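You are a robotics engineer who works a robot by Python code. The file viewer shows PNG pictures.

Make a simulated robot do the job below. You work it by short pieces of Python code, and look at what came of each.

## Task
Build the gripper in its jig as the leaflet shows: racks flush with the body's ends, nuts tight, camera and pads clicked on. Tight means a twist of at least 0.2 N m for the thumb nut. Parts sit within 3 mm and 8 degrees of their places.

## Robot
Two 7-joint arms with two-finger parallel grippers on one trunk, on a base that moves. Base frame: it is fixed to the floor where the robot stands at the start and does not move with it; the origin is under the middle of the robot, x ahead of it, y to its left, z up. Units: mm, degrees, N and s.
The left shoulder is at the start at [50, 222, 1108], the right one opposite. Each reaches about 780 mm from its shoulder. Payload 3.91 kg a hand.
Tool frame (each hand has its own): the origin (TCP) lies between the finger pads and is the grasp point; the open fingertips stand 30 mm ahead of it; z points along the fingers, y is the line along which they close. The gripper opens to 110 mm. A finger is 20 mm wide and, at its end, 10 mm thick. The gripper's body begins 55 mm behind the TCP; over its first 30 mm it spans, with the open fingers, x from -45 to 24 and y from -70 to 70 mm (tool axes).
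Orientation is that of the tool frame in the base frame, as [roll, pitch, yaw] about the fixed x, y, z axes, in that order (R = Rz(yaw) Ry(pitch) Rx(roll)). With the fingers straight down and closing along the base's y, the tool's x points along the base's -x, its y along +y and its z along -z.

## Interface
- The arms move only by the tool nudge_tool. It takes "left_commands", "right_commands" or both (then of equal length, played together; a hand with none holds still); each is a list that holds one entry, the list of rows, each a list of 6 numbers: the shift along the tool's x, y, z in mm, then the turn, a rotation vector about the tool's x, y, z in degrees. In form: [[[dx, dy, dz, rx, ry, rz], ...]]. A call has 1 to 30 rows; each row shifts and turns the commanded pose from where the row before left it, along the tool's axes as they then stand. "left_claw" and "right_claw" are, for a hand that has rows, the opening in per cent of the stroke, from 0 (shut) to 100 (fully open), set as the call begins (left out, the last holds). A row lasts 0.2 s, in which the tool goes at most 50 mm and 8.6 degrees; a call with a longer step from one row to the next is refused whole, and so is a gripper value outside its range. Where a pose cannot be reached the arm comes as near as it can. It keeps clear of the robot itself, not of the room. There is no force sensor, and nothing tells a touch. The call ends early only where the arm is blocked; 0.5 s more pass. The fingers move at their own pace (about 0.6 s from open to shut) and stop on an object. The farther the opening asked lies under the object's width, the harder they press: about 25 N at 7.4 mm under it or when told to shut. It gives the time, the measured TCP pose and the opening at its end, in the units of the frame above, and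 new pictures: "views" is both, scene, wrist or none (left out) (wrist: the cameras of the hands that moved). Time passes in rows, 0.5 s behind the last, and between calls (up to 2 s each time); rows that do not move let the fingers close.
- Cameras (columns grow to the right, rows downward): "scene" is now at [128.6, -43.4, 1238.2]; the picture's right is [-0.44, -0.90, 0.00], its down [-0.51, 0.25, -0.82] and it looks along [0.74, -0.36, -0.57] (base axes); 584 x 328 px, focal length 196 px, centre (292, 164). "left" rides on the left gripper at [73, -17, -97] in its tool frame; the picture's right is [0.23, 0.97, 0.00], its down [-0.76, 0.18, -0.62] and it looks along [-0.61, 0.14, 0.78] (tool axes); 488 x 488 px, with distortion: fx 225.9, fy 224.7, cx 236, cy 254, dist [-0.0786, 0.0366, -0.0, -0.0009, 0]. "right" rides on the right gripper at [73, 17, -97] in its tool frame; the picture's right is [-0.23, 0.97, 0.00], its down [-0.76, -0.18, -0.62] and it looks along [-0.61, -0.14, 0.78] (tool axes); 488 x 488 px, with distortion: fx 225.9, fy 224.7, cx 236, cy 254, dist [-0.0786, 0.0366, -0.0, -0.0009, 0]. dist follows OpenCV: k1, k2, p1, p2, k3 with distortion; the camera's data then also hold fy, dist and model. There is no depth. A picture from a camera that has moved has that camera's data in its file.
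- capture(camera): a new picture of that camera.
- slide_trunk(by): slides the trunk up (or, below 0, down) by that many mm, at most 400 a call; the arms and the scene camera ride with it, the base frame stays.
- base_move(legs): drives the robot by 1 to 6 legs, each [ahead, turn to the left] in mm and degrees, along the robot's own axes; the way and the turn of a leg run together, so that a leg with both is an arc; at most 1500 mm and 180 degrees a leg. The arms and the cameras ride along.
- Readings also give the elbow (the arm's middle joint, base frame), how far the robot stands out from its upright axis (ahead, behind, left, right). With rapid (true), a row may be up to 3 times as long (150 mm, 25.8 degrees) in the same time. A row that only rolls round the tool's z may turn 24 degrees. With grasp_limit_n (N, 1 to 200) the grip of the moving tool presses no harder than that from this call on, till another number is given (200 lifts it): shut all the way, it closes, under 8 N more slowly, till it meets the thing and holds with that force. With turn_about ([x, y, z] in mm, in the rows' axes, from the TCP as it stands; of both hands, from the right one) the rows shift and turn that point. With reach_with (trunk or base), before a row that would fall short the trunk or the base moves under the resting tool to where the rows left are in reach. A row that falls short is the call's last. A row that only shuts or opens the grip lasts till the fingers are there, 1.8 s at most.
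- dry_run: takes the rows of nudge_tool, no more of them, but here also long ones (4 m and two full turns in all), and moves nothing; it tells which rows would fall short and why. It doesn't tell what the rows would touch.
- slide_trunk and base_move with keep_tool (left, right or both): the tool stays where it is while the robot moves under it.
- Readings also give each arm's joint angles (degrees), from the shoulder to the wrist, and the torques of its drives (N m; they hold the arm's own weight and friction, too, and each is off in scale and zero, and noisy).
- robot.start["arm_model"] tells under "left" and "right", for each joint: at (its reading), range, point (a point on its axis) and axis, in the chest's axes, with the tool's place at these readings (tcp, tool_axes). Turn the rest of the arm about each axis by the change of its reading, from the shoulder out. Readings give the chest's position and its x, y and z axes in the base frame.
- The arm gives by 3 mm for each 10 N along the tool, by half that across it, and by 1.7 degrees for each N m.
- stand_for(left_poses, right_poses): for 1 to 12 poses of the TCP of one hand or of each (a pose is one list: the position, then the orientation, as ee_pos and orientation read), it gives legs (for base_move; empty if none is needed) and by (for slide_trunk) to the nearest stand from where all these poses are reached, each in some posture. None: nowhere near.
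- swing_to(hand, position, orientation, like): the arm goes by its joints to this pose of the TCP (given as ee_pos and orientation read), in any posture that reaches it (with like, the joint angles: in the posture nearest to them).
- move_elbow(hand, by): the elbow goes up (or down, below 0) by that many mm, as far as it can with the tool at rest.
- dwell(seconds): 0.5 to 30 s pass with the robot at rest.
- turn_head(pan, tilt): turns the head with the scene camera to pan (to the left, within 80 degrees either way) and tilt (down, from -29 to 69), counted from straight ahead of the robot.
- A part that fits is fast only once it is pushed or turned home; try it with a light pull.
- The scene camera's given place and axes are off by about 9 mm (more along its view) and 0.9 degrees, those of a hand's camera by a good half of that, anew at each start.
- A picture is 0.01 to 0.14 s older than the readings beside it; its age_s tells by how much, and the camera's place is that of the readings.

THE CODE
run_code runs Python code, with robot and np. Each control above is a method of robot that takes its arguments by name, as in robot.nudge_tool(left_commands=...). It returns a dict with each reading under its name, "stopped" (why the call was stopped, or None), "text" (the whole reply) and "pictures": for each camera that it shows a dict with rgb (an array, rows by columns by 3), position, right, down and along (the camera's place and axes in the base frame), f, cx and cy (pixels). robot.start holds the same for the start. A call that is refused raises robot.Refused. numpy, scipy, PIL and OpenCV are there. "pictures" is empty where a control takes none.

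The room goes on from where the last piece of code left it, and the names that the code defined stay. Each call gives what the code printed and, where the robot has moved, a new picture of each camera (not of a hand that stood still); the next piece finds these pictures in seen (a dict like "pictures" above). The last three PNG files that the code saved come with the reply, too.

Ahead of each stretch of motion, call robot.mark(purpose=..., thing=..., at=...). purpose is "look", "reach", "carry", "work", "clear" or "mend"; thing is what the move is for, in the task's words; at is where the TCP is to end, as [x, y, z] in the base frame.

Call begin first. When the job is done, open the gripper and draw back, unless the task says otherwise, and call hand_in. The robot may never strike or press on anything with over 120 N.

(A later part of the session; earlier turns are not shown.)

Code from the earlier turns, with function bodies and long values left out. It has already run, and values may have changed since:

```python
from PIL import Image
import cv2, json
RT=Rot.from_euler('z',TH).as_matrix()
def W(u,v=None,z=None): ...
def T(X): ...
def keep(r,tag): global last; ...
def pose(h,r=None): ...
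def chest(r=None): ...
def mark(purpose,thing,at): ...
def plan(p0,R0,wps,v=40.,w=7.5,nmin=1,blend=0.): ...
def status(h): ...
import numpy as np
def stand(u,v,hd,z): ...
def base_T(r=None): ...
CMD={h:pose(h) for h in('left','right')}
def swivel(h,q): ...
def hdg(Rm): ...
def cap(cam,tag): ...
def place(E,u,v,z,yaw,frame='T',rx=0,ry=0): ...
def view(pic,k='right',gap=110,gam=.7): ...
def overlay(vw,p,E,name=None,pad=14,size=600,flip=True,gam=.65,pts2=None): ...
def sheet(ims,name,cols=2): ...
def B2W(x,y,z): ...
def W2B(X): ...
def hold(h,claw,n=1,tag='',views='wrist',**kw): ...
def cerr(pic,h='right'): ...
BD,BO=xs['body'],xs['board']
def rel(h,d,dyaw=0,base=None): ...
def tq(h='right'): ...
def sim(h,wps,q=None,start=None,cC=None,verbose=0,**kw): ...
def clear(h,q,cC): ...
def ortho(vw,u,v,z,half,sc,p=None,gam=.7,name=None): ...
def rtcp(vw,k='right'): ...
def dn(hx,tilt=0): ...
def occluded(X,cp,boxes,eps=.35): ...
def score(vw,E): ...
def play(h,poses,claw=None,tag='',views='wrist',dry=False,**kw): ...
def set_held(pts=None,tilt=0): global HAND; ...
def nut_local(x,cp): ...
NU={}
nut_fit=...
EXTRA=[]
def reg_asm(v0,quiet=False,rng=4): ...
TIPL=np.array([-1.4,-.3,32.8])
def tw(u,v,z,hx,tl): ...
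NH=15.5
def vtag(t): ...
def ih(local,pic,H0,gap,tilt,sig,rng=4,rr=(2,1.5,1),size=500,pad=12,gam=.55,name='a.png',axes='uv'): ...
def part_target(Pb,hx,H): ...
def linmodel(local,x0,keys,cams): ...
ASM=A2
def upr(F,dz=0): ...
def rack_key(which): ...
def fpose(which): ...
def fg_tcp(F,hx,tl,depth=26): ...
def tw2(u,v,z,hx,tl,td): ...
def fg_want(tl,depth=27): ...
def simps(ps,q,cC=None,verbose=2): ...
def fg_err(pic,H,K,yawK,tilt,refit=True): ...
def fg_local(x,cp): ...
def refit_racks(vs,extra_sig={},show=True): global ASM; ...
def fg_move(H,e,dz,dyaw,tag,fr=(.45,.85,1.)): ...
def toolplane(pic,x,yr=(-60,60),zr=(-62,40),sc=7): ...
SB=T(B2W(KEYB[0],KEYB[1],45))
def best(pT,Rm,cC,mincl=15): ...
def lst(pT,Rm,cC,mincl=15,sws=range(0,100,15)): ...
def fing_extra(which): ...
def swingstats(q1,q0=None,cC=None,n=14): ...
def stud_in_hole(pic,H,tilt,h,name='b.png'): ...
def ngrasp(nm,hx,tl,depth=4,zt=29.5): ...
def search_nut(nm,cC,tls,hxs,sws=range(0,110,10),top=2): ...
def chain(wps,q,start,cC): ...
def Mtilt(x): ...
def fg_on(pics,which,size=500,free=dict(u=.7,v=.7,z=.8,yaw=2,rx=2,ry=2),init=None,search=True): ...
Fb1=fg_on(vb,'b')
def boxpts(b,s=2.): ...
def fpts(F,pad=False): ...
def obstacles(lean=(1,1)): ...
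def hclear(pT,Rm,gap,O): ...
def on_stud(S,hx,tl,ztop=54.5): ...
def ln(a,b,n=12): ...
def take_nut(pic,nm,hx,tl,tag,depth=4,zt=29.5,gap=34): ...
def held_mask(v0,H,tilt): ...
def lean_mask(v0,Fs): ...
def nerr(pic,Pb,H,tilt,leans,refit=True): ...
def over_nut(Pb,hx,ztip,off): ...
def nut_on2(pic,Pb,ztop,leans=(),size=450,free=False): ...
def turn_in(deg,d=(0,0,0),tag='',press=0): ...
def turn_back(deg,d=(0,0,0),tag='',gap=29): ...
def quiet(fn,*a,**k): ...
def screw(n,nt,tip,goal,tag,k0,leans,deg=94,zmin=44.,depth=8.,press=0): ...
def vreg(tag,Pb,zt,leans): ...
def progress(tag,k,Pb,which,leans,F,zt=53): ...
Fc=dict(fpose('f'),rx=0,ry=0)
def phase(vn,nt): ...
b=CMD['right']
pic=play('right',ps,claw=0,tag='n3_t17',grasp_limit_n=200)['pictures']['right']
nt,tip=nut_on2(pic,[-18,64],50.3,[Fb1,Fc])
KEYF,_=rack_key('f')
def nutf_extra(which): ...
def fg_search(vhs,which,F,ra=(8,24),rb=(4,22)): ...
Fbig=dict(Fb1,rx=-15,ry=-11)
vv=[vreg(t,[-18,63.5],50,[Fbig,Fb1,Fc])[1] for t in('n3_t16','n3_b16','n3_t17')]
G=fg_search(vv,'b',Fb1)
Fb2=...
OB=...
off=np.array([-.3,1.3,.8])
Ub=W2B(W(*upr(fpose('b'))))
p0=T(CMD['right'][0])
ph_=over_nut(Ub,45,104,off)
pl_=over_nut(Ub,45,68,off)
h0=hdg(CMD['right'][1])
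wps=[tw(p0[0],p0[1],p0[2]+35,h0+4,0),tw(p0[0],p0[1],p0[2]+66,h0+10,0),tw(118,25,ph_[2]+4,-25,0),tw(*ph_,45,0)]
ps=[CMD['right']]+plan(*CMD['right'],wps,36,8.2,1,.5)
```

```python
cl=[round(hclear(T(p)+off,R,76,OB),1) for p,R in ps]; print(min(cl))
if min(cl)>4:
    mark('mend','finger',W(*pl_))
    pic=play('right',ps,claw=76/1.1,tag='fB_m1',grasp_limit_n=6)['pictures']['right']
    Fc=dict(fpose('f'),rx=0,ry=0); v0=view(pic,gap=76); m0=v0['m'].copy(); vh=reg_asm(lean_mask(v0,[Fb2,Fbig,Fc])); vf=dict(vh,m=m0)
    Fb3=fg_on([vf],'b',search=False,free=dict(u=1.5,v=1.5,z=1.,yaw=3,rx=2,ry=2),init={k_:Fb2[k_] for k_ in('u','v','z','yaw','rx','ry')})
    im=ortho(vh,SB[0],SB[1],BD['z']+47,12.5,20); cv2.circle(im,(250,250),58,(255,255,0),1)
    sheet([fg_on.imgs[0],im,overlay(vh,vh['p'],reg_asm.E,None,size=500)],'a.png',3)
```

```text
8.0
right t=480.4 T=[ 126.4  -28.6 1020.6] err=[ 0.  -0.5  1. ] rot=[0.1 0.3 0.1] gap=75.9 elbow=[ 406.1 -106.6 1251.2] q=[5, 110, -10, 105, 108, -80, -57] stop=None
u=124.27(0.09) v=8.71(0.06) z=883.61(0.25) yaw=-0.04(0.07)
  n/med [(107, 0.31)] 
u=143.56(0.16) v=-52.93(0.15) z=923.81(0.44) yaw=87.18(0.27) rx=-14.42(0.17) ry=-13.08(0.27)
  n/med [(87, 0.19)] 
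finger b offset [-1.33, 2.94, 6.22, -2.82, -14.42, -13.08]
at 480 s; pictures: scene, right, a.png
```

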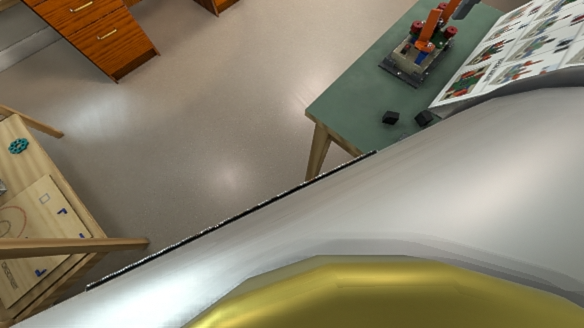

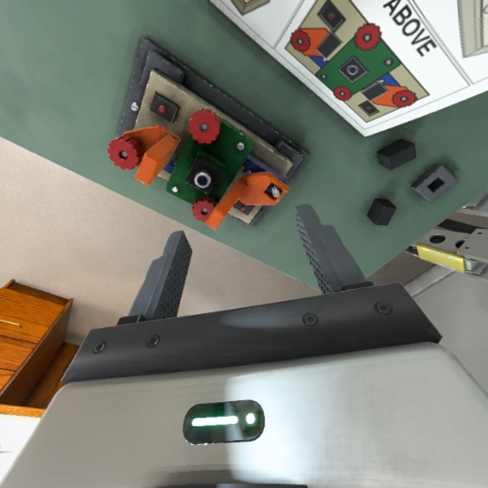

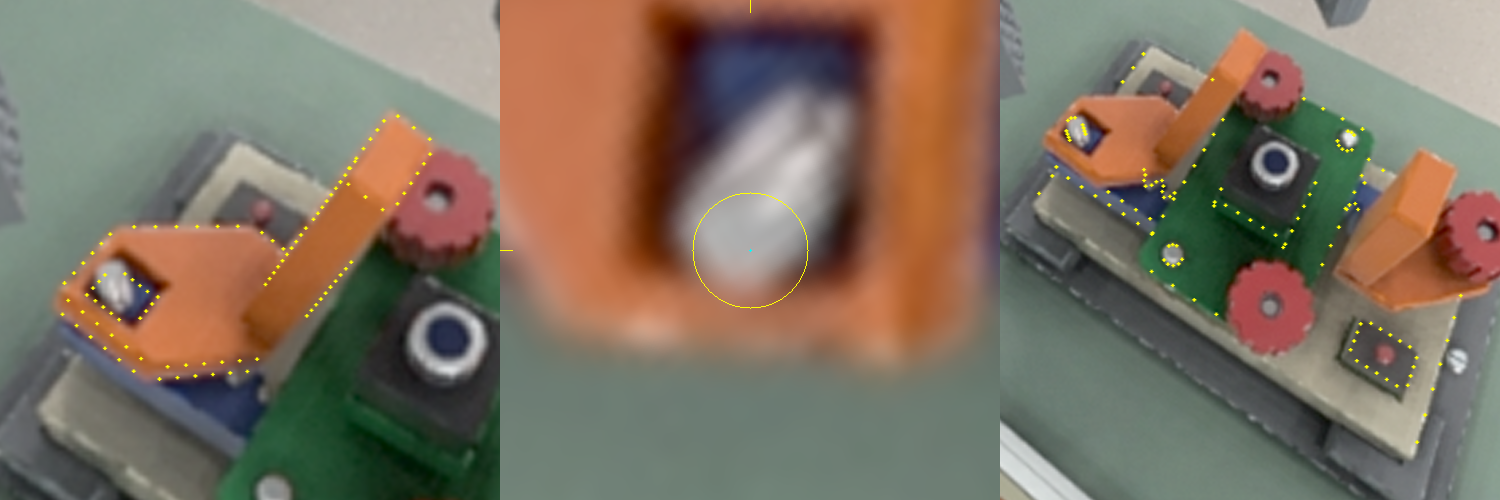

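```python
ASM['rb']+=1.0; ASM['rxb']-=.7; KEYB,_=rack_key('b'); Ub=W2B(W(*upr(fpose('b')))); tp,Rt=rtcp(vh); tip=W2B(tp+Rt@TIPL); d=np.r_[Ub[:2]-tip[:2],69-tip[2]]; print(KEYB,Ub,tip,d)
print(hclear(T(tp)+d,dn(45,0),76,fpts(Fb3)))
play('right',[rel('right',[d[0],d[1],d[2]*f]) for f in(.4,.8,1)],tag='fB_m2',views='none')
pic=hold('right',23/1.1,tag='fB_m3',grasp_limit_n=5)['pictures']['right']
v0=view(pic,gap=last['right_finger_gap']); m0=v0['m'].copy(); Fb0=dict(fpose('b'),rx=0,ry=0); vh=reg_asm(lean_mask(v0,[Fb0,Fc])); vf=dict(vh,m=m0)
Fb4=fg_on([vf],'b',search=False,free=dict(u=1.,v=1.,z=1.,yaw=3,rx=2,ry=2),size=700); tp,Rt=rtcp(vh); print(W2B(tp+Rt@TIPL))
sheet([fg_on.imgs[0],overlay(vh,vh['p'],reg_asm.E,None,size=700)],'a.png')
```

```text
[ 18.9 -63.9  27.3] [ -1.1 -36.5  91.5] [  1.1 -36.4 105.1] [ -2.3  -0.1 -36.1]
8.85367061690112
right t=481.4 T=[125.  -27.7 983.5] err=[ 0.9  0.4 -0.1] rot=[ 0.1  0.2 -0.2] gap=75.9 elbow=[ 399.5  -98.9 1236. ] q=[1, 107, -11, 105, 104, -76, -55] stop=None
right t=485.2 T=[123.8 -26.6 984.7] err=[-0.4  1.5  1.1] rot=[-0.1  0.1 -0.2] gap=25.5 elbow=[ 401.   -97.9 1233.7] q=[0, 107, -10, 105, 105, -77, -56] stop=None
u=123.77(0.08) v=8.61(0.05) z=883.58(0.19) yaw=0.18(0.07)
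  n/med [(98, 0.24)] 
u=144.10(0.20) v=-54.90(0.24) z=917.78(0.56) yaw=88.74(0.39) rx=0.12(0.23) ry=-0.17(0.39)
  n/med [(33, 0.27)] 
finger b offset [-0.09, -0.03, 0.19, -1.26, 0.12, -0.17]
[ -1.7 -35.   68.2]
at 485 s; pictures: scene, right, a.png
```

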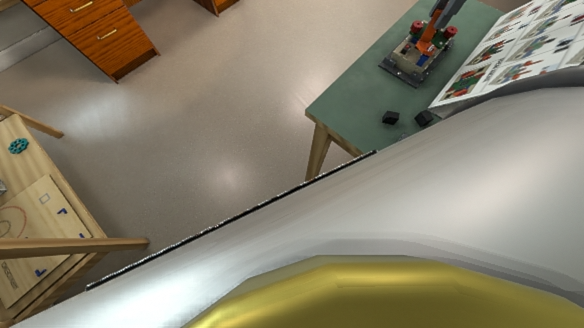

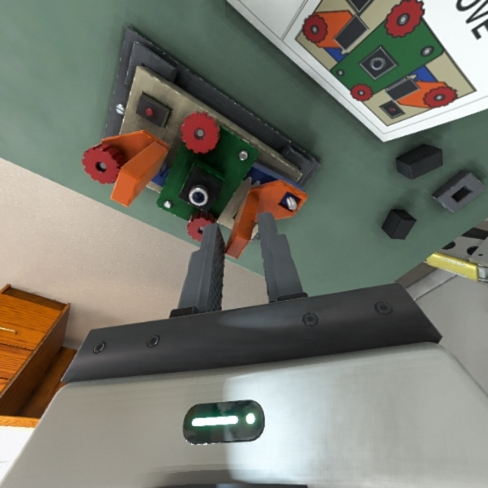

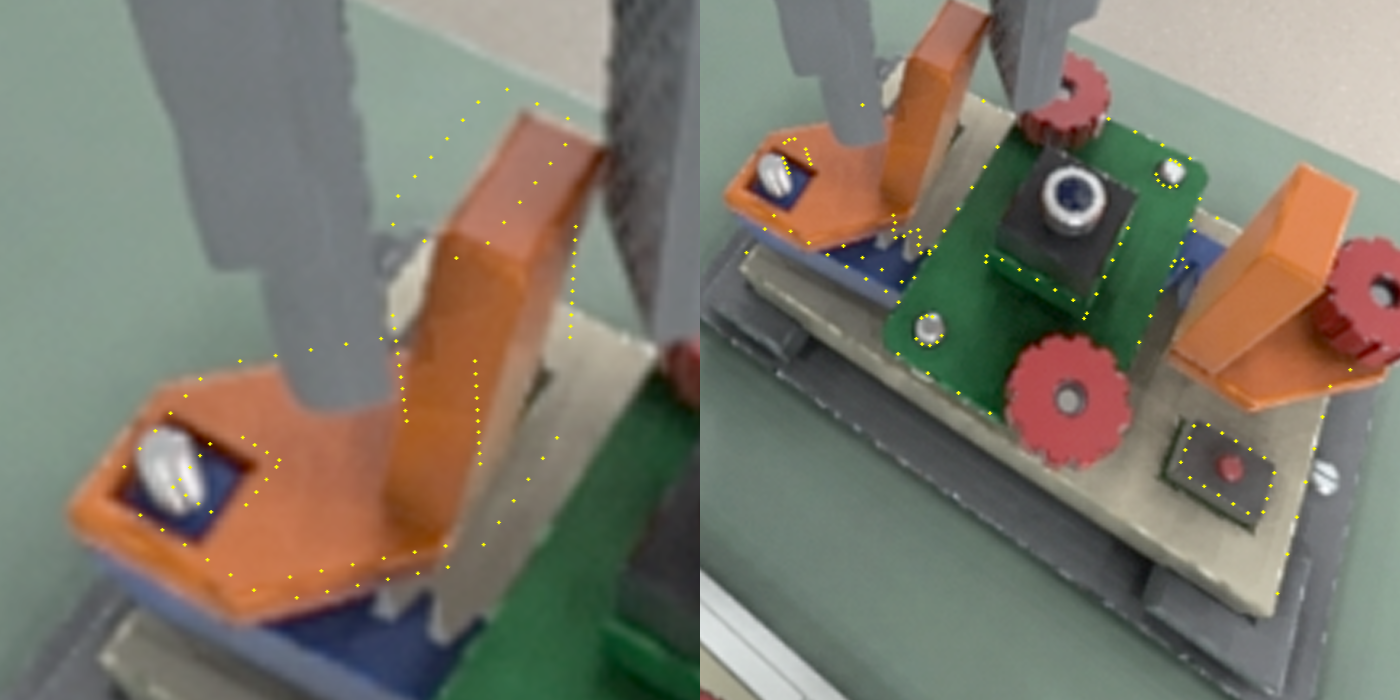

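```python
pic=cap('right','fB_m3b'); print(last['right_finger_gap'])
def fg_search2(vhs,which,grid):
    F0=fpose(which); s_=-1 if which=='b' else 1; c=[]
    import itertools
    for du,dv,a,b in itertools.product(*grid):
        G=dict(F0,rx=s_*a,ry=s_*b,z=F0['z']+.15*(a+b),u=F0['u']+du,v=F0['v']+dv); sc=0
        for vh in vhs:
            cp=Mtilt(G).T@(T(vh['p']['position'])-[G['u'],G['v'],G['z']]); E,B_=fg_local(G,cp); E=E[~occluded(E[:,:3],cp,B_)]; sc+=score(vh,place(E,G['u'],G['v'],G['z'],G['yaw'],rx=G['rx'],ry=G['ry']))
        c.append((sc,G))
    G=max(c,key=lambda a:a[0])[1]
    return fg_on(vhs,which,search=False,free=dict(u=1.,v=1.,z=1.,yaw=3,rx=2,ry=2),init={k_:G[k_] for k_ in('u','v','z','yaw','rx','ry')},size=600)
Fb4=fg_search2([vf],'b',[(-1,.5,2),np.arange(-8,1,1.5),np.arange(0,16,1.5),np.arange(0,12,1.5)]); ims=fg_on.imgs
Ff4=fg_search2([vf],'f',[(-2,-1,0,1),np.arange(-1,9,1.),[0],[0]]); ims+=fg_on.imgs
im=ortho(vh,SB[0],SB[1],BD['z']+47,15,20); cv2.circle(im,(300,300),58,(255,255,0),1)
sheet(ims+[im,ortho(vh,SB[0]-8,SB[1]+15,BD['z']+19.7,30,10)],'a.png')
```

```text
25.5
u=146.43(0.16) v=-56.39(0.22) z=919.66(0.49) yaw=91.09(0.30) rx=-4.38(0.13) ry=-7.26(0.42)
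  n/med [(64, 0.38)] 
finger b offset [2.23, -1.52, 2.07, 1.09, -4.38, -7.26]
u=107.03(0.17) v=74.82(0.13) z=916.59(0.40) yaw=-91.08(0.19) rx=-0.20(0.10) ry=-0.03(0.15)
  n/med [(80, 0.32)] 
finger f offset [-0.44, 2.48, -1.0, -1.08, -0.2, -0.03]
at 485 s; pictures: a.png
```

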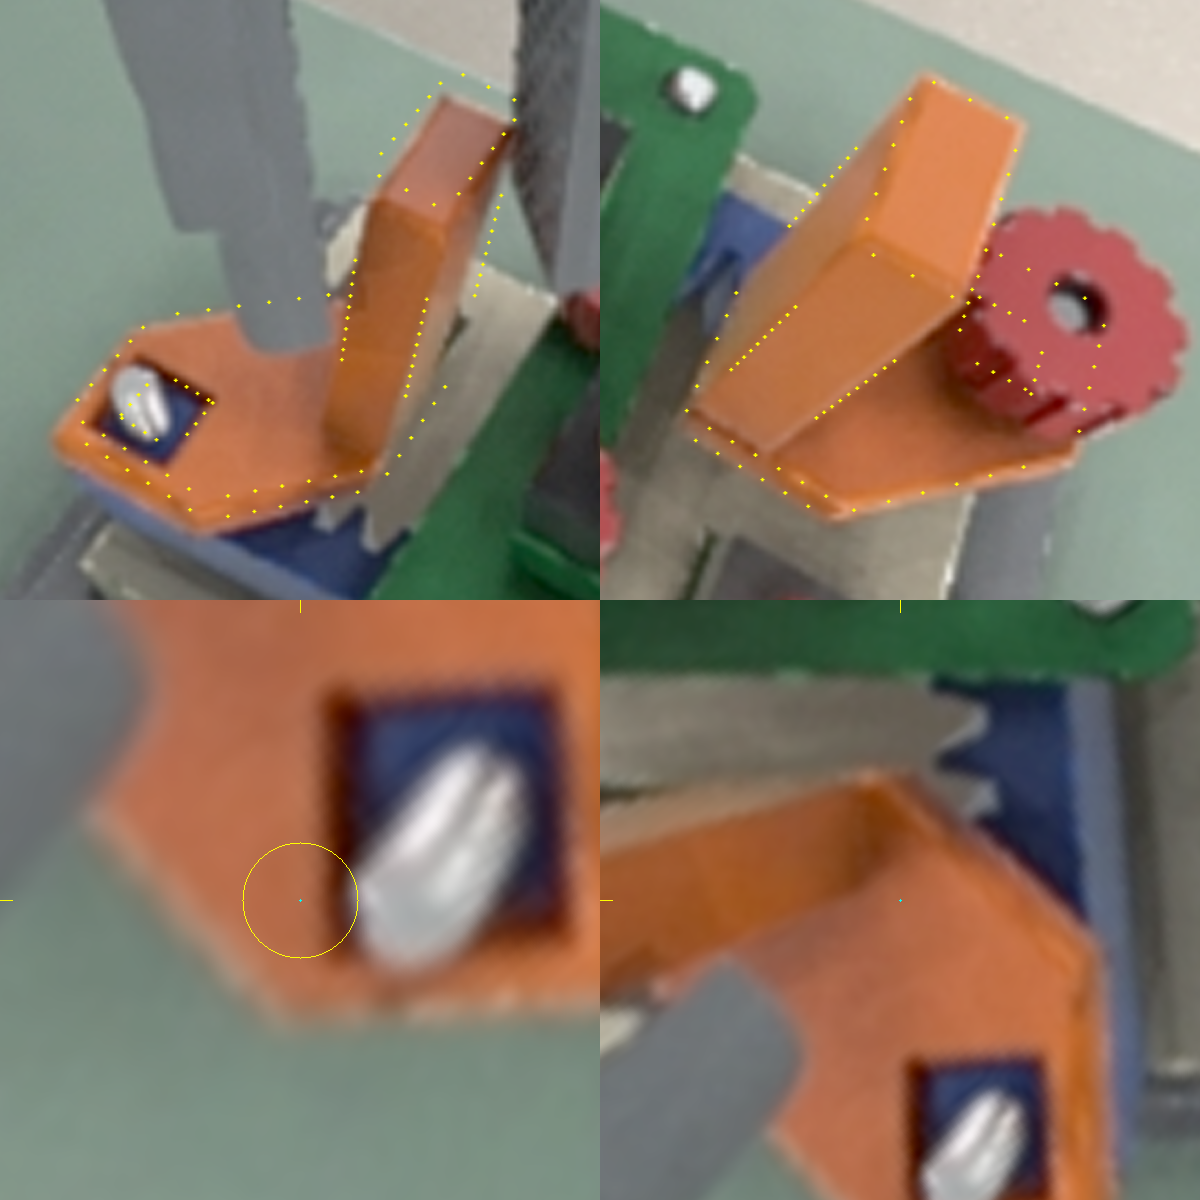

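```python
def fg_search2(vhs,which,grid,size=600):
    F0=fpose(which); s_=-1 if which=='b' else 1; c=[]
    import itertools
    for du,dv,a,b,yw in itertools.product(*grid):
        G=dict(F0,rx=s_*a,ry=s_*b,z=F0['z']+.15*(a+b),u=F0['u']+du,v=F0['v']+dv,yaw=F0['yaw']+yw); sc=0
        for vh in vhs:
            cp=Mtilt(G).T@(T(vh['p']['position'])-[G['u'],G['v'],G['z']]); E,B_=fg_local(G,cp); E=E[~occluded(E[:,:3],cp,B_)]; sc+=score(vh,place(E,G['u'],G['v'],G['z'],G['yaw'],rx=G['rx'],ry=G['ry']))
        c.append((sc,G))
    G=max(c,key=lambda a:a[0])[1]
    return fg_on(vhs,which,search=False,free=dict(u=1.,v=1.,z=1.,yaw=3,rx=2,ry=2),init={k_:G[k_] for k_ in('u','v','z','yaw','rx','ry')},size=size)
Fb4=fg_search2([vf],'b',[(4.5,5.5,6.5),(-2.5,-1.5,-.5),np.arange(0,14,1.5),np.arange(0,14,1.5),(1,4,7)],size=900); Image.fromarray(fg_on.imgs[0]).save('a.png'); print(upr(Fb4), np.array([Fb4['u'],Fb4['v'],Fb4['z']])+Mtilt(Fb4)@[27.4,20,57.5])
```

```text
u=149.43(0.15) v=-57.20(0.18) z=918.31(0.43) yaw=95.08(0.25) rx=-7.28(0.13) ry=-8.45(0.33)
  n/med [(77, 0.26)] 
finger b offset [5.24, -2.33, 0.72, 5.08, -7.28, -8.45]
[127.1 -31.7 975.9] [118.9 -25.1 968.2]
at 485 s; pictures: a.png
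```

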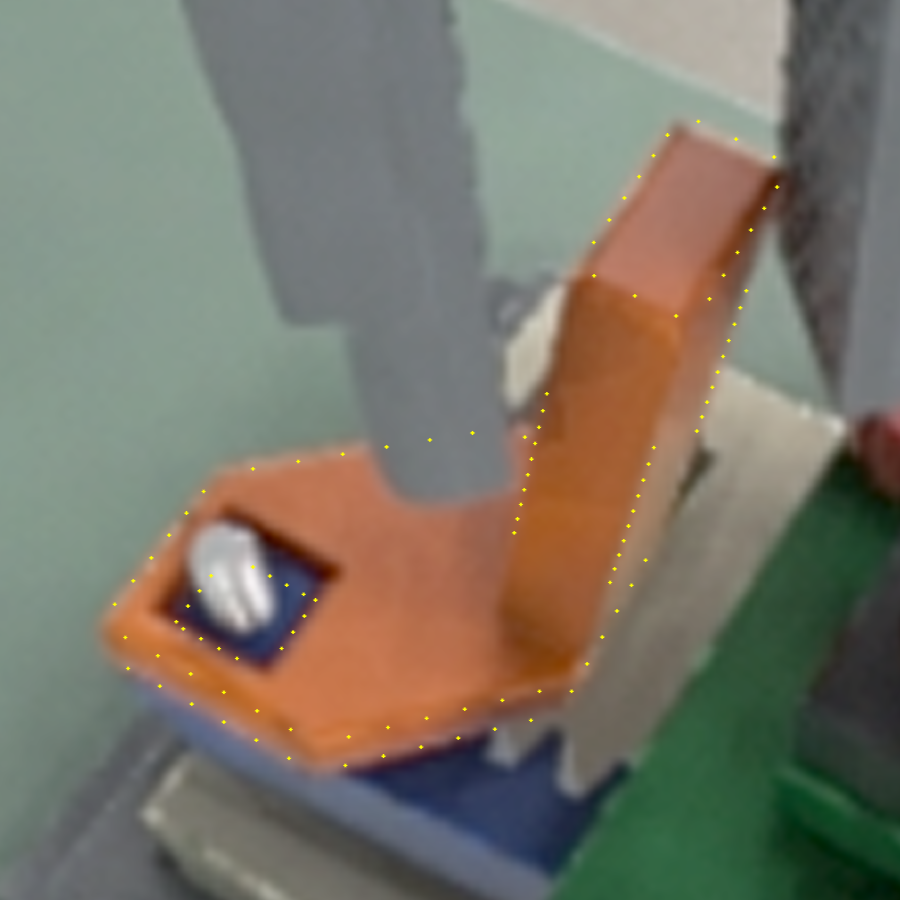

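```python
qn=np.array(last['right_joint angles'],float); cL=chest(); p0=T(CMD['right'][0]); print(cL[0],p0)
set_held()
for t4,hx4 in((-32,78),(-32,84),(-35,80),(-35,86),(-38,84)):
    g4=ngrasp('n4',hx4,t4); za=dn(hx4,t4)[:,2]@RT
    W4=[tw(p0[0],p0[1],1035,48,-3),tw(170,60,1120,62,-18),tw(245,160,1192,72,-28),tw(400,205,1198,74,-30),tw(485,225,1150,hx4-4,t4+2),tw(g4[0]+6,g4[1]-22,g4[2]+110,hx4,t4),tw(*(g4-za*22+[0,0,12]),hx4,t4),tw(*g4,hx4,t4)]
    q,m1=chain(W4,qn,CMD['right'],cL); print(t4,hx4,g4.round(),m1.round().tolist(),q.round().astype(int).tolist(),round(swivel('right',q)),np.round(clear('right',q,cL)[:2]))
```

```text
[ 504.1 -875.9 1150.3] [124.1 -28.1 983.6]
-32 78 [469. 256. 886.] [18.0, 10.0, 18.0, 36.0, -0.0] [74, 101, -112, 46, 105, -36, -153] 54 [18. 10.]
-32 84 [470. 255. 886.] [22.0, 17.0, 8.0, 36.0, -0.0] [81, 102, -116, 45, 108, -36, -164] 57 [22. 17.]
-35 80 [469. 254. 885.] [26.0, 11.0, 19.0, 32.0, -0.0] [76, 104, -113, 50, 99, -32, -150] 55 [28. 11.]
-35 86 [471. 254. 885.] [30.0, 18.0, 10.0, 33.0, -0.0] [84, 105, -117, 49, 103, -33, -162] 59 [32. 18.]
-38 84 [470. 253. 885.] [25.0, 13.0, 16.0, 28.0, -0.0] [81, 106, -116, 54, 96, -28, -151] 57 [28. 13.]
at 485 s; pictures: none, as the robot has not moved
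```

```python
mark('clear','finger',W(p0[0],p0[1],1035))
ps=[CMD['right'],CMD['right'],rel('right',[0,0,18]),tw(p0[0]+2,p0[1]+3,1035,47,-3)]
pic=play('right',ps,claw=58/1.1,tag='fB_m4',grasp_limit_n=25)['pictures']['right']
ASM['rf']+=2.5; Fc=dict(fpose('f'),rx=0,ry=0)
v0=view(pic,gap=58); m0=v0['m'].copy(); vh=reg_asm(lean_mask(v0,[Fb4,Fbig,Fc])); vf=dict(vh,m=m0)
Fb5=fg_search2([vf],'b',[(4,5.5),(-2.5,-1),np.arange(5,18,1.5),np.arange(5,18,1.5),(2,5)],size=700)
im=ortho(vh,SB[0],SB[1],BD['z']+47,17.5,20); cv2.circle(im,(350+108,350+14),58,(255,255,0),1); sheet([fg_on.imgs[0],im],'a.png')
```

```text
right t=486.7 T=[ 127.6  -25.6 1037.2] err=[ 1.5 -0.5  2.2] rot=[-0.3 -0.2 -0.3] gap=58.3 elbow=[ 394.2 -107.  1258.4] q=[1, 113, -5, 104, 109, -83, -58] stop=None
u=124.99(0.10) v=9.18(0.06) z=884.26(0.28) yaw=0.09(0.08)
  n/med [(97, 0.28)] 
u=150.39(0.15) v=-55.71(0.18) z=921.23(0.52) yaw=95.32(0.28) rx=-8.37(0.14) ry=-5.39(0.28)
  n/med [(93, 0.3)] 
finger b offset [6.2, -0.84, 3.64, 5.32, -8.37, -5.39]
at 487 s; pictures: scene, right, a.png
```

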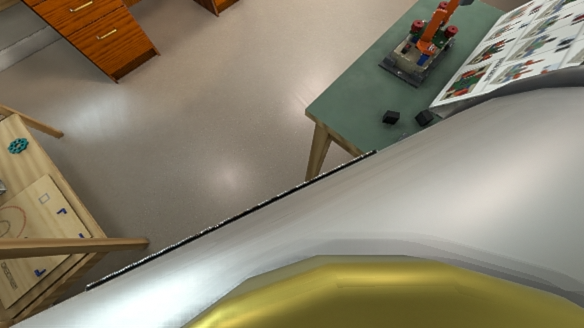

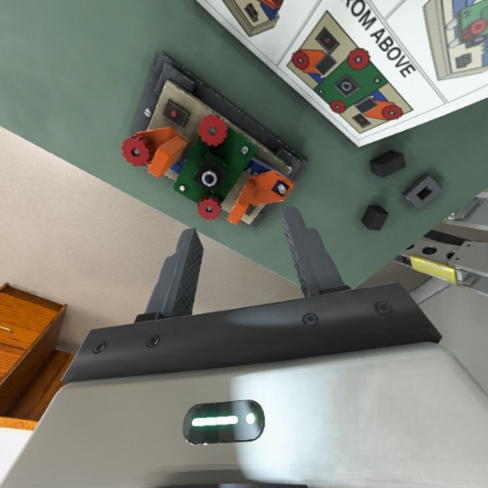

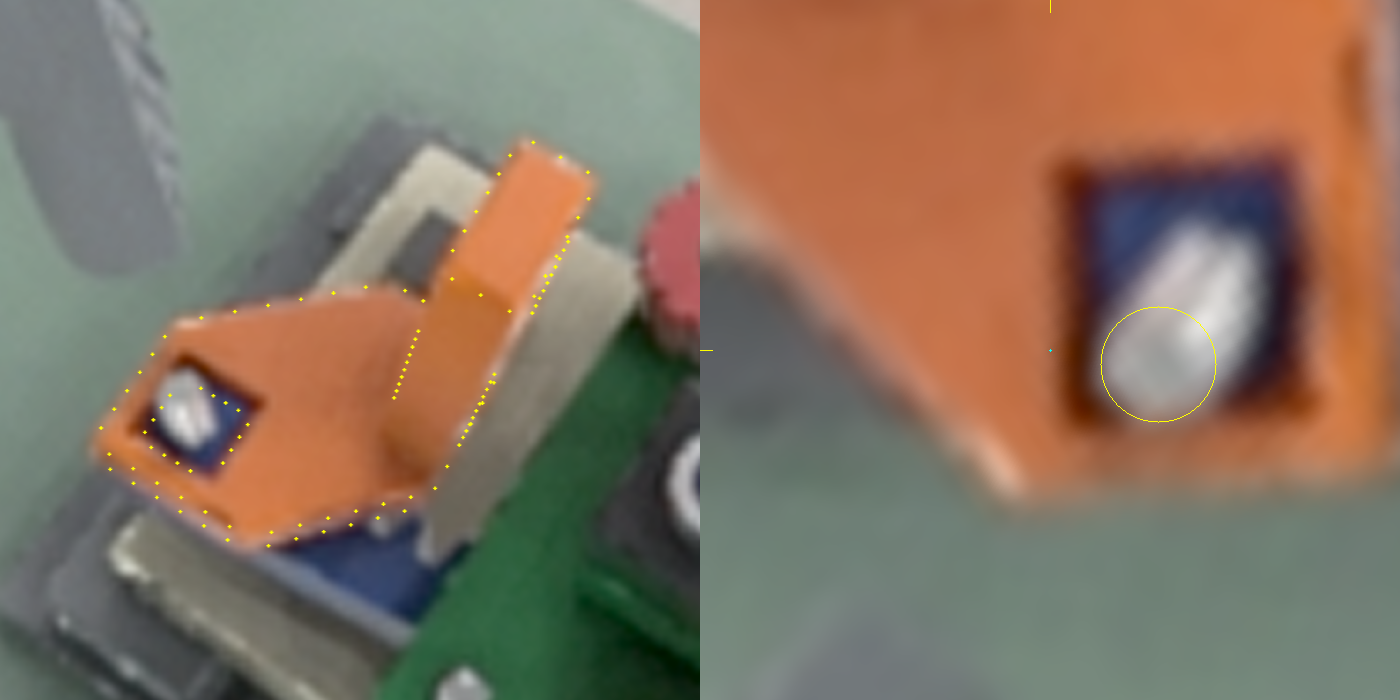

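```python
t4,hx4=-35,85; g4=ngrasp('n4',hx4,t4); za=dn(hx4,t4)[:,2]@RT; pre4=g4-za*24+[0,0,12]
W4=[tw(170,60,1120,62,-18),tw(245,160,1194,72,-28),tw(400,205,1200,74,-30),tw(487,225,1150,hx4-4,t4+2),tw(g4[0]+8,g4[1]-24,g4[2]+110,hx4,t4),tw(*pre4,hx4,t4)]
qn=np.array(last['right_joint angles'],float); ps=plan(*CMD['right'],W4,42,7.5,1,.9); print(len(ps)); r_=simps(ps+[tw(*g4,hx4,t4)],qn,verbose=2); print(r_[1:])
t=play('right',ps,dry=True)
```

```text
20
   [133, -12, 1048] 49 [2, 114, -5, 102, 108, -85, -62] sw 70 el [396, -111, 1268] 78 136 0.0
   [161, 42, 1102] 59 [4, 118, -5, 94, 103, -90, -80] sw 69 el [398, -122, 1288] 95 134 0.0
   [198, 98, 1148] 66 [8, 120, -8, 85, 98, -91, -98] sw 71 el [407, -129, 1295] 102 122 0.0
   [243, 151, 1186] 71 [11, 120, -10, 74, 93, -89, -115] sw 74 el [414, -132, 1295] 103 101 0.0
   [314, 180, 1197] 73 [23, 118, -19, 67, 89, -88, -128] sw 80 el [441, -138, 1281] 98 57 0.0
   [391, 202, 1196] 74 [34, 118, -29, 59, 87, -85, -141] sw 85 el [463, -144, 1267] 83 54 0.0
   [461, 219, 1164] 79 [50, 117, -45, 55, 87, -77, -155] sw 89 el [490, -152, 1240] 56 55 0.0
   [484, 227, 1098] 82 [64, 118, -64, 59, 87, -67, -159] sw 86 el [510, -160, 1212] 36 42 0.0
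   [479, 230, 1017] 84 [72, 118, -82, 64, 88, -54, -156] sw 78 el [518, -162, 1190] 28 37 0.0
   [472, 238, 937] 85 [77, 113, -100, 61, 90, -41, -154] sw 68 el [504, -146, 1168] 39 38 0.0
   [470, 254, 885] 85 [84, 105, -117, 50, 101, -33, -160] sw 59 el [475, -123, 1146] 32 17 0.0
(np.float64(28.06689767920693), np.float64(16.63880508499545))
every row is in reach
at 487 s; pictures: scene
```

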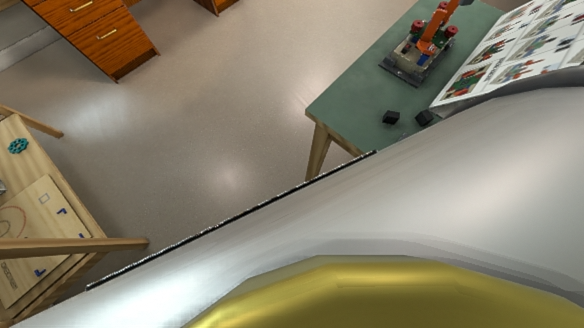

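```python
W4=[tw(170,60,1120,60,-18),tw(245,170,1194,70,-26),tw(400,225,1200,72,-27),tw(485,250,1150,hx4-8,-28),tw(g4[0]+7,g4[1]-3,g4[2]+115,hx4-2,-32),tw(*pre4,hx4,t4)]
ps=plan(*CMD['right'],W4,42,7.5,1,.9); r_=simps(ps+[tw(*g4,hx4,t4)],qn,verbose=2); print(r_[1:])
k=[j for j,(p,_) in enumerate(ps) if T(p)[0]>470 and T(p)[2]<1120][0]; print(k)
t=play('right',ps,dry=True)
if 'every row' in t and r_[1]>28:
    mark('reach','thumb nut',W(*g4))
    r=play('right',ps[:k+1],claw=34/1.1,tag='n4_top'); qn=np.array(last['right_joint angles'],float); print(simps(ps[k+1:]+[tw(*g4,hx4,t4)],qn,verbose=2)[1:],chest()[0])
```

```text
[133, -11, 1049] 49 [2, 114, -5, 102, 108, -85, -62] sw 70 el [396, -111, 1268] 79 137 0.0
   [162, 43, 1103] 57 [3, 118, -5, 93, 103, -90, -79] sw 68 el [397, -122, 1290] 96 134 0.0
   [198, 101, 1148] 64 [6, 120, -7, 82, 98, -91, -97] sw 70 el [402, -128, 1296] 102 122 0.0
   [241, 158, 1185] 69 [5, 120, -6, 68, 95, -90, -116] sw 72 el [401, -127, 1296] 102 103 0.0
   [310, 193, 1197] 71 [13, 117, -12, 59, 91, -89, -130] sw 78 el [418, -127, 1283] 94 59 0.0
   [387, 220, 1197] 72 [18, 115, -16, 46, 89, -87, -145] sw 84 el [428, -125, 1269] 85 55 0.0
   [457, 242, 1166] 75 [25, 110, -21, 34, 87, -82, -162] sw 90 el [436, -118, 1243] 68 52 0.0
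   [483, 250, 1101] 79 [55, 107, -47, 40, 82, -75, -165] sw 95 el [466, -122, 1202] 52 39 0.0
   [478, 250, 1019] 82 [71, 110, -78, 51, 89, -60, -161] sw 82 el [490, -135, 1180] 44 30 0.0
   [471, 243, 937] 85 [77, 111, -99, 58, 92, -42, -155] sw 68 el [498, -140, 1167] 37 38 0.0
   [470, 254, 885] 85 [83, 105, -116, 50, 102, -33, -160] sw 59 el [475, -122, 1147] 32 17 0.0
(np.float64(31.72183591068452), np.float64(16.638769819111403))
14
every row is in reach
right t=490.2 T=[ 484.5  251.9 1101.9] err=[2.  1.5 1. ] rot=[ 0.1  0.4 -0. ] gap=34.5 elbow=[ 465.  -119.3 1205. ] q=[52, 107, -47, 39, 85, -73, -165] stop=None
   [480, 251, 1060] 81 [65, 110, -66, 47, 87, -66, -162] sw 87 el [482, -131, 1194] 55 34 0.0
   [475, 248, 978] 84 [73, 111, -90, 55, 92, -50, -158] sw 73 el [495, -138, 1178] 39 34 0.0
   [469, 240, 917] 85 [76, 111, -104, 59, 94, -36, -153] sw 63 el [496, -138, 1169] 43 28 0.0
   [470, 254, 885] 85 [81, 105, -117, 50, 103, -32, -160] sw 57 el [473, -121, 1151] 32 17 0.0
(np.float64(31.83186092217514), np.float64(16.61939350936785)) [ 504.8 -875.5 1151.5]
at 490 s; pictures: scene, right
```

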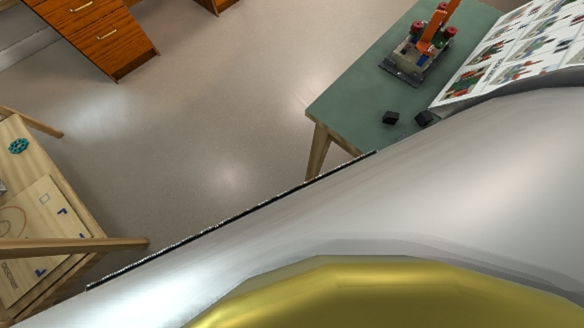

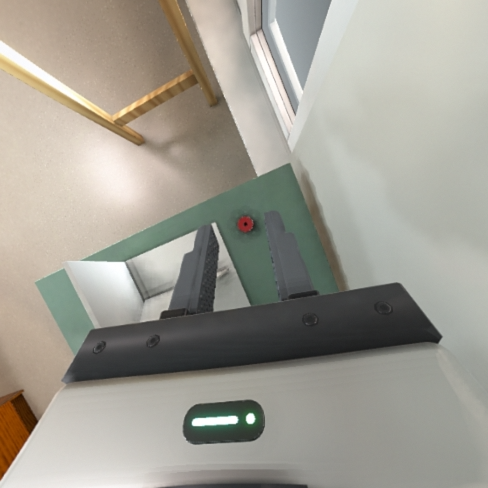

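```python
pic=play('right',ps[k+1:],tag='n4_pre')['pictures']['right']; cerr(pic); N4=nut_fit(pic,NU['n4'],34); print(clear('right',np.array(last['right_joint angles'],float),chest()))
```

```text
right t=491.7 T=[469.9 241.7 917. ] err=[ 0.7  1.3 -0.1] rot=[-0.1  0.1 -0.3] gap=34.5 elbow=[ 491.8 -137.  1174.1] q=[70, 110, -102, 58, 98, -35, -154] stop=None
  true-cmd [0.74, 2.15, 0.53] [-0.25, -0.07, -0.3]
z=865.01(0.37) u=472.16(0.09) v=270.10(0.09)
  n/med [(50, 0.35)] 
(np.float64(42.94632230855075), np.float64(28.168438745036173), array([ 490.4, -134.9, 1175.4]))
at 492 s; pictures: scene, right, a.png
```

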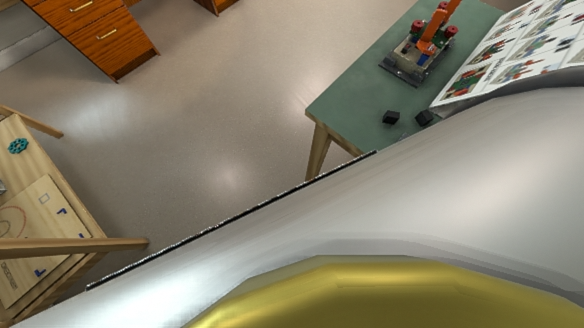

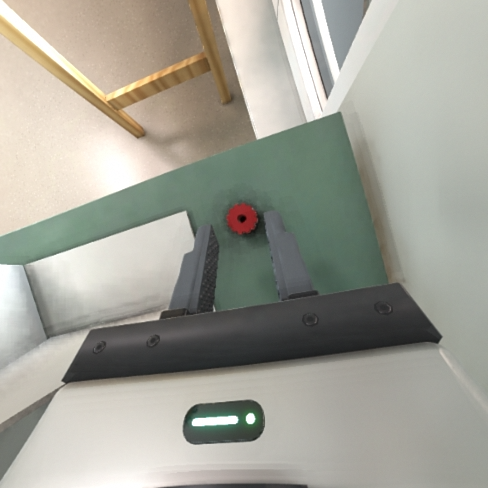

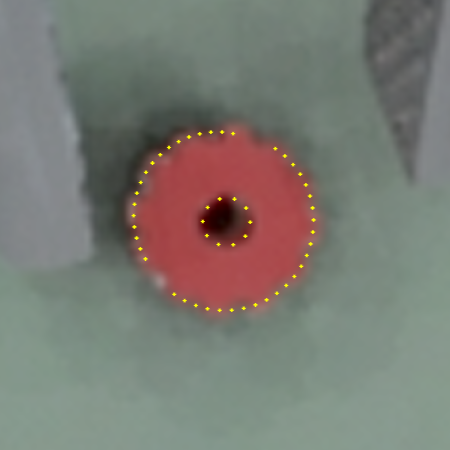

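```python
NU['n4']=N4
H4,pic=take_nut(pic,'n4',hx4,t4,'n4',depth=3.8)
```

```text
d [  0.8  11.9 -31.5]
right t=492.6 T=[471.2 253.2 887.2] err=[1.2 0.9 1.5] rot=[-0.2  0.  -0.4] gap=34.5 elbow=[ 472.1 -121.5 1155.5] q=[75, 104, -113, 50, 107, -31, -160] stop=None
want 15.8 -21.2
u=15.60(0.07) v=-0.06(0.08) z=-20.65(0.39)
  n/med [(49, 0.32)] 
right t=493.2 T=[471.2 253.2 887.3] err=[1.2 0.9 1.6] rot=[-0.2  0.  -0.4] gap=23.2 elbow=[ 472.1 -121.5 1155.5] q=[75, 104, -113, 50, 107, -31, -160] stop=None
u=15.72(0.07) v=-0.03(0.10) z=-20.54(0.28)
  n/med [(33, 0.4)]
at 493 s; pictures: scene, right, a.png
```

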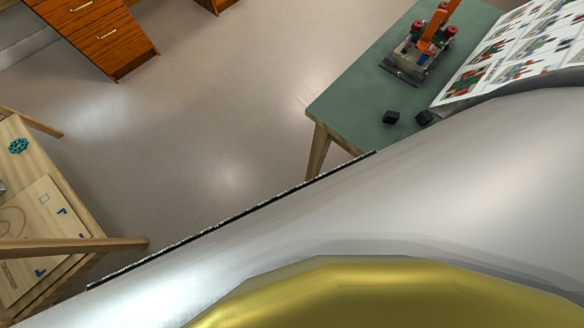

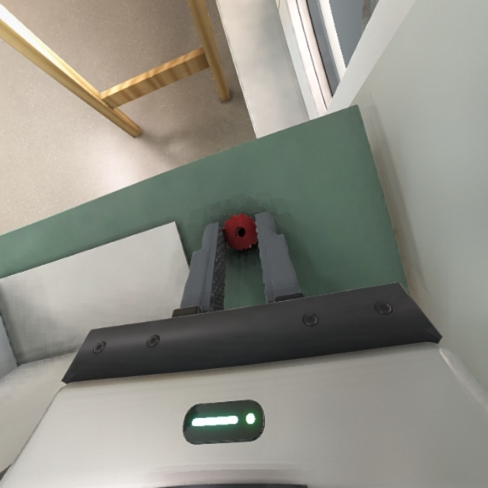

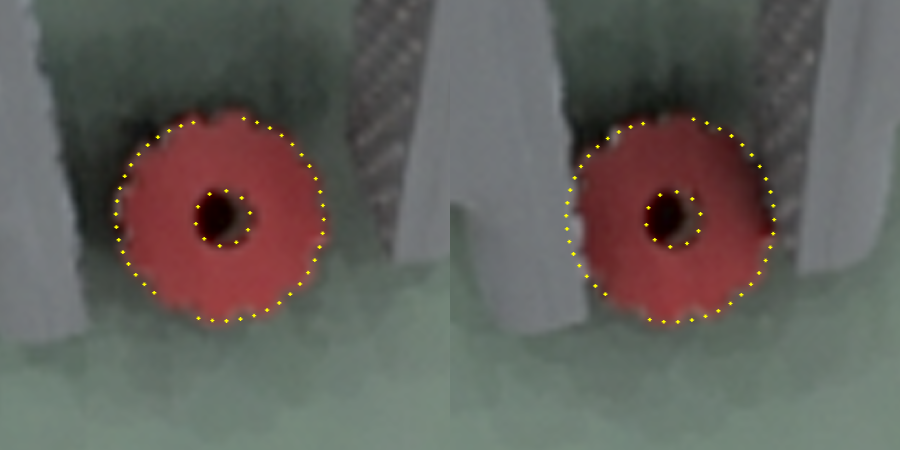

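```python
b0=base_T(); zc=chest()[0][2]; DZ=1232-zc; cH=stand(*b0,1232); STB=np.r_[W2B(W(SB[0]+5.4,SB[1]-.85,900))[:2],47.07]; print(STB)
Fb0=dict(Fb5,rx=0,ry=0,z=fpose('b')['z'])
BASEOB=np.vstack([boxpts(b,3)+T(B2W(0,0,0)) for b in[(-13,13,-13,13,25,49),(-7,7,-7,7,49,57),(21,46,5,29,27,43),(-46,-21,-29,-5,27,43)]])
OB=np.vstack([fpts(Fb0),fpts(fpose('f')),fpts(Fb5),BASEOB])
for hx in range(60,170,10):
    p=part_target(STB+[0,0,NH-7.5],hx,H4); o=lst(p,dn(hx,t4),cH,sws=range(0,90,10)); print(hx,round(hclear(p,dn(hx,t4),31,OB),1),round(hclear(p,dn(hx,t4),24,OB),1),max(o) if o else None)
set_held([(H4['u']+a,b,H4['z']-15.5) for a in(-12,12) for b in(-12,12)],t4)
p0=T(CMD['right'][0]); qn=np.array(last['right_joint angles'],float)
WU=[tw(p0[0]+2,p0[1]-6,925,hx4,t4),tw(480,240,1020,hx4-3,-32),tw(483,235,1100,hx4-8,-30)]
q1,m1=chain(WU,qn,CMD['right'],chest()); print(m1.round(),q1.round(),swivel('right',q1)); Bs=(WU[-1][0]+[0,0,DZ],WU[-1][1])
for hxp in (90,105):
    pb=part_target(STB+[0,0,NH],hxp,H4)
    WR=[tw(390,205,1198,78,-32),tw(255,130,1178,84,-35),tw(160,-30,1075,hxp,t4),tw(pb[0],pb[1],pb[2]+45,hxp,t4),tw(pb[0],pb[1],pb[2]-8,hxp,t4)]
    q4=sim('right',WR,q=q1,start=Bs,cC=cH,verbose=4)
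```

```text
[ 25.  -65.7  47.1]
60 0.6 2.2 (17, 40, 107, 78, [-48, 130, 7, 121, 72, -69, -19])
70 3.2 3.1 (19, 50, 107, 76, [-47, 119, 10, 126, 61, -75, -27])
80 3.8 2.3 (23, 50, 107, 75, [-43, 117, 4, 130, 53, -73, -33])
90 5.1 2.8 (32, 60, 93, 75, [-34, 106, -1, 133, 43, -76, -46])
100 6.2 3.5 (44, 60, 78, 68, [-17, 103, -20, 135, 36, -71, -55])
110 5.6 3.9 (46, 70, 39, 57, [53, 99, -86, 136, 31, -69, -74])
120 5.5 4.2 (43, 70, 29, 49, [67, 104, -101, 137, 29, -61, -86])
130 6.3 4.8 (39, 70, 20, 42, [73, 108, -107, 136, 30, -51, -99])
140 6.8 4.9 (36, 60, 29, 36, [51, 111, -90, 134, 29, -37, -102])
150 6.3 4.8 (34, 60, 23, 32, [56, 113, -94, 131, 38, -28, -121])
160 5.7 4.8 (32, 50, 30, 32, [36, 115, -81, 127, 42, -15, -129])
[38. 22. 14. 32. -0.] [  55.  114.  -58.   51.   90.  -70. -157.] 83.56145029626676
   [474, 232, 1184] [54, 115, -58, 54, 89, -70, -154] sw 83 el [489, -144, 1305] cl 57 69 e 0.0
   [399, 207, 1195] [51, 118, -54, 71, 85, -72, -138] sw 81 el [493, -153, 1320] cl 53 42 e 0.0
   [329, 171, 1189] [49, 119, -51, 87, 81, -73, -125] sw 79 el [493, -156, 1327] cl 53 45 e 0.0
   [263, 131, 1176] [47, 117, -47, 100, 76, -75, -112] sw 78 el [484, -148, 1326] cl 62 81 e 0.0
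   [222, 75, 1142] [46, 116, -48, 114, 72, -76, -98] sw 76 el [480, -144, 1324] cl 66 101 e 0.0
   [187, 15, 1104] [43, 111, -48, 126, 66, -80, -85] sw 75 el [465, -128, 1311] cl 81 113 e 0.0
   [158, -41, 1058] [39, 102, -48, 134, 57, -87, -72] sw 78 el [436, -103, 1276] cl 94 116 e 0.0
   [150, -72, 988] [32, 92, -54, 135, 43, -89, -61] sw 78 el [409, -88, 1234] cl 51 89 e 0.0
   [150, -72, 959] [29, 89, -57, 133, 38, -87, -59] sw 78 el [402, -86, 1219] cl 36 74 e 0.0
 sim: arm 36 hand 39 err 0.0 jm 18 elbow_u 494 sw 78 q [29, 89, -57, 133, 38, -87, -59]
   [474, 232, 1184] [54, 115, -58, 54, 89, -70, -154] sw 83 el [489, -144, 1305] cl 57 69 e 0.0
   [399, 207, 1195] [51, 118, -54, 71, 85, -72, -138] sw 81 el [493, -153, 1320] cl 53 42 e 0.0
   [329, 171, 1189] [49, 119, -51, 87, 81, -73, -125] sw 79 el [493, -156, 1327] cl 53 45 e 0.0
   [263, 131, 1176] [47, 117, -47, 100, 76, -75, -112] sw 78 el [484, -148, 1326] cl 62 81 e 0.0
   [222, 75, 1142] [47, 118, -50, 114, 73, -72, -104] sw 75 el [487, -151, 1326] cl 59 102 e 0.0
   [187, 15, 1104] [47, 116, -53, 127, 66, -70, -95] sw 73 el [481, -144, 1320] cl 65 110 e 0.0
   [159, -40, 1058] [43, 110, -56, 137, 55, -72, -84] sw 73 el [462, -123, 1301] cl 84 106 e 0.0
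   [154, -71, 988] [37, 100, -64, 138, 38, -74, -71] sw 71 el [433, -100, 1266] cl 62 76 e 0.0
   [154, -72, 959] [34, 97, -67, 136, 32, -73, -68] sw 69 el [423, -95, 1251] cl 45 62 e 0.0
 sim: arm 45 hand 39 err 0.0 jm 18 elbow_u 494 sw 69 q [34, 97, -67, 136, 32, -73, -68]
at 493 s; pictures: none, as the robot has not moved
```

```python
hxp=105; pb=part_target(STB+[0,0,NH],hxp,H4); mark('carry','thumb nut',W(pb[0],pb[1],pb[2]-7))
ps=plan(*CMD['right'],WU,40,7,1,.7); t=play('right',ps,dry=True)
if 'every row' in t:
    play('right',ps,tag='n4_up',views='none')
    c0=chest()[0].copy(); r=keep(robot.slide_trunk(by=float(round(1232-c0[2]))),'trunk'); dzr=chest()[0]-c0; print(dzr,r['stopped'])
    CMD['right']=(CMD['right'][0]+[0,0,dzr[2]],CMD['right'][1]); CMD['left']=pose('left'); status('right')
    WR=[tw(390,210,1200,78,-32),tw(255,135,1180,84,-35),tw(162,-25,1078,hxp,t4),tw(pb[0],pb[1],pb[2]+48,hxp,t4)]
    ps=plan(*CMD['right'],WR,42,7.5,1,.9); qn=np.array(last['right_joint angles'],float); r_=simps(ps+[tw(pb[0],pb[1],pb[2]-8,hxp,t4)],qn,verbose=2); print(r_[1:]); t=play('right',ps,dry=True)
```

```text
every row is in reach
right t=495.0 T=[ 482.6  233.5 1100.6] err=[-0.4 -1.5  0.6] rot=[-0.2 -0.1 -0.1] gap=23.2 elbow=[ 488.2 -142.7 1223.6] q=[54, 114, -57, 51, 89, -71, -157] stop=None
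[-1.1 -0.1 82.2] None
right t=496.6 T=[ 482.5  233.7 1183.3] err=[-0.5 -1.3  1.1] rot=[-0.1 -0.1  0. ] gap=23.2 elbow=[ 485.5 -141.7 1300.9] q=[55, 114, -58, 51, 89, -71, -157] stop=None
   [463, 230, 1186] 77 [54, 115, -57, 56, 88, -71, -152] sw 83 el [489, -145, 1306] 57 69 0.0
   [385, 205, 1197] 78 [50, 117, -52, 73, 84, -72, -136] sw 81 el [490, -151, 1320] 56 41 0.0
   [312, 166, 1188] 81 [49, 118, -49, 89, 80, -74, -122] sw 79 el [488, -152, 1326] 58 52 0.0
   [249, 120, 1170] 86 [47, 117, -47, 103, 76, -75, -111] sw 78 el [482, -147, 1325] 64 91 0.0
   [210, 58, 1131] 94 [48, 118, -52, 118, 71, -71, -102] sw 74 el [486, -150, 1325] 60 107 0.0
   [174, -5, 1090] 102 [46, 114, -54, 131, 63, -70, -93] sw 73 el [476, -139, 1316] 70 111 0.0
   [156, -60, 1031] 105 [41, 106, -60, 139, 48, -73, -78] sw 72 el [450, -114, 1289] 87 96 0.0
   [154, -72, 959] 105 [34, 97, -68, 136, 32, -72, -68] sw 69 el [423, -95, 1252] 45 62 0.0
(np.float64(45.44018479297425), np.float64(40.29185243976618))
every row is in reach
at 497 s; pictures: scene, right, left
```

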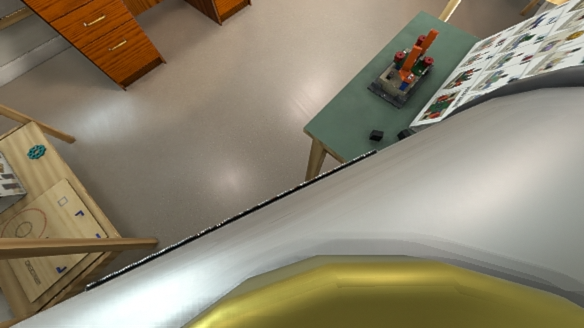

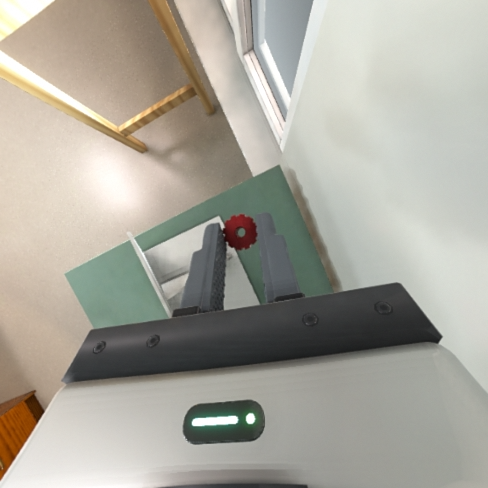

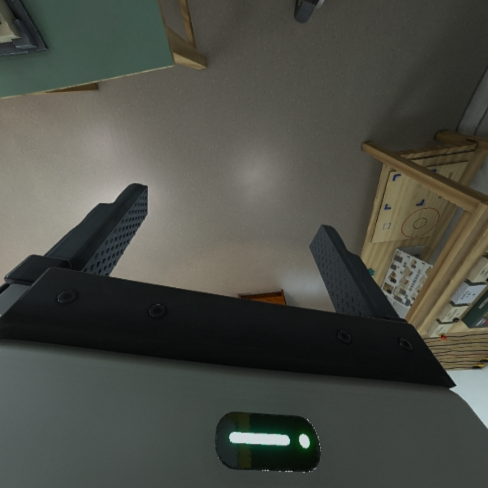

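```python
pic=play('right',ps,tag='n4_hover')['pictures']['right']
H4b=ih(nut_local,pic,H4,23.2,t4,dict(u=.5,v=.4,z=.3),rng=0,size=450,pad=20,gam=.7); im0=ih.img
e,h=nerr(pic,STB,H4,t4,[Fb5,Fc],refit=False); vf=dict(nerr.vh,m=held_mask(view(pic,gap=23.2),H4,t4)['m'])
Fb6=fg_on([vf],'b',search=False,free=dict(u=1.,v=1.,z=.6,yaw=2,rx=2,ry=2),init={k_:Fb5[k_] for k_ in('u','v','z','yaw','rx','ry')},size=450); sheet([im0,fg_on.imgs[0]],'b.png')
```

```text
right t=499.8 T=[ 152.8  -72.3 1015.8] err=[-1.5 -0.4  1. ] rot=[-0.1 -0.2 -0.4] gap=23.2 elbow=[ 441.5 -106.4 1280.6] q=[38, 103, -59, 140, 45, -76, -74] stop=None
u=15.76(0.07) v=0.11(0.10) z=-20.39(0.28)
  n/med [(30, 0.28)] 
u=124.37(0.10) v=7.98(0.17) z=884.19(0.38) yaw=0.03(0.08)
  n/med [(89, 0.23)] 
err [-0.58, -2.07] h 50.42 lean [-0.13, 0.06] tcp-cmd [0.38, 2.08, 2.45]
u=150.68(0.30) v=-55.54(0.31) z=921.38(0.53) yaw=95.33(0.48) rx=-8.85(0.38) ry=-5.68(0.44)
  n/med [(47, 0.08)] 
finger b offset [6.49, -0.67, 3.79, 5.33, -8.85, -5.68]
at 500 s; pictures: scene, right, a.png, b.png
```

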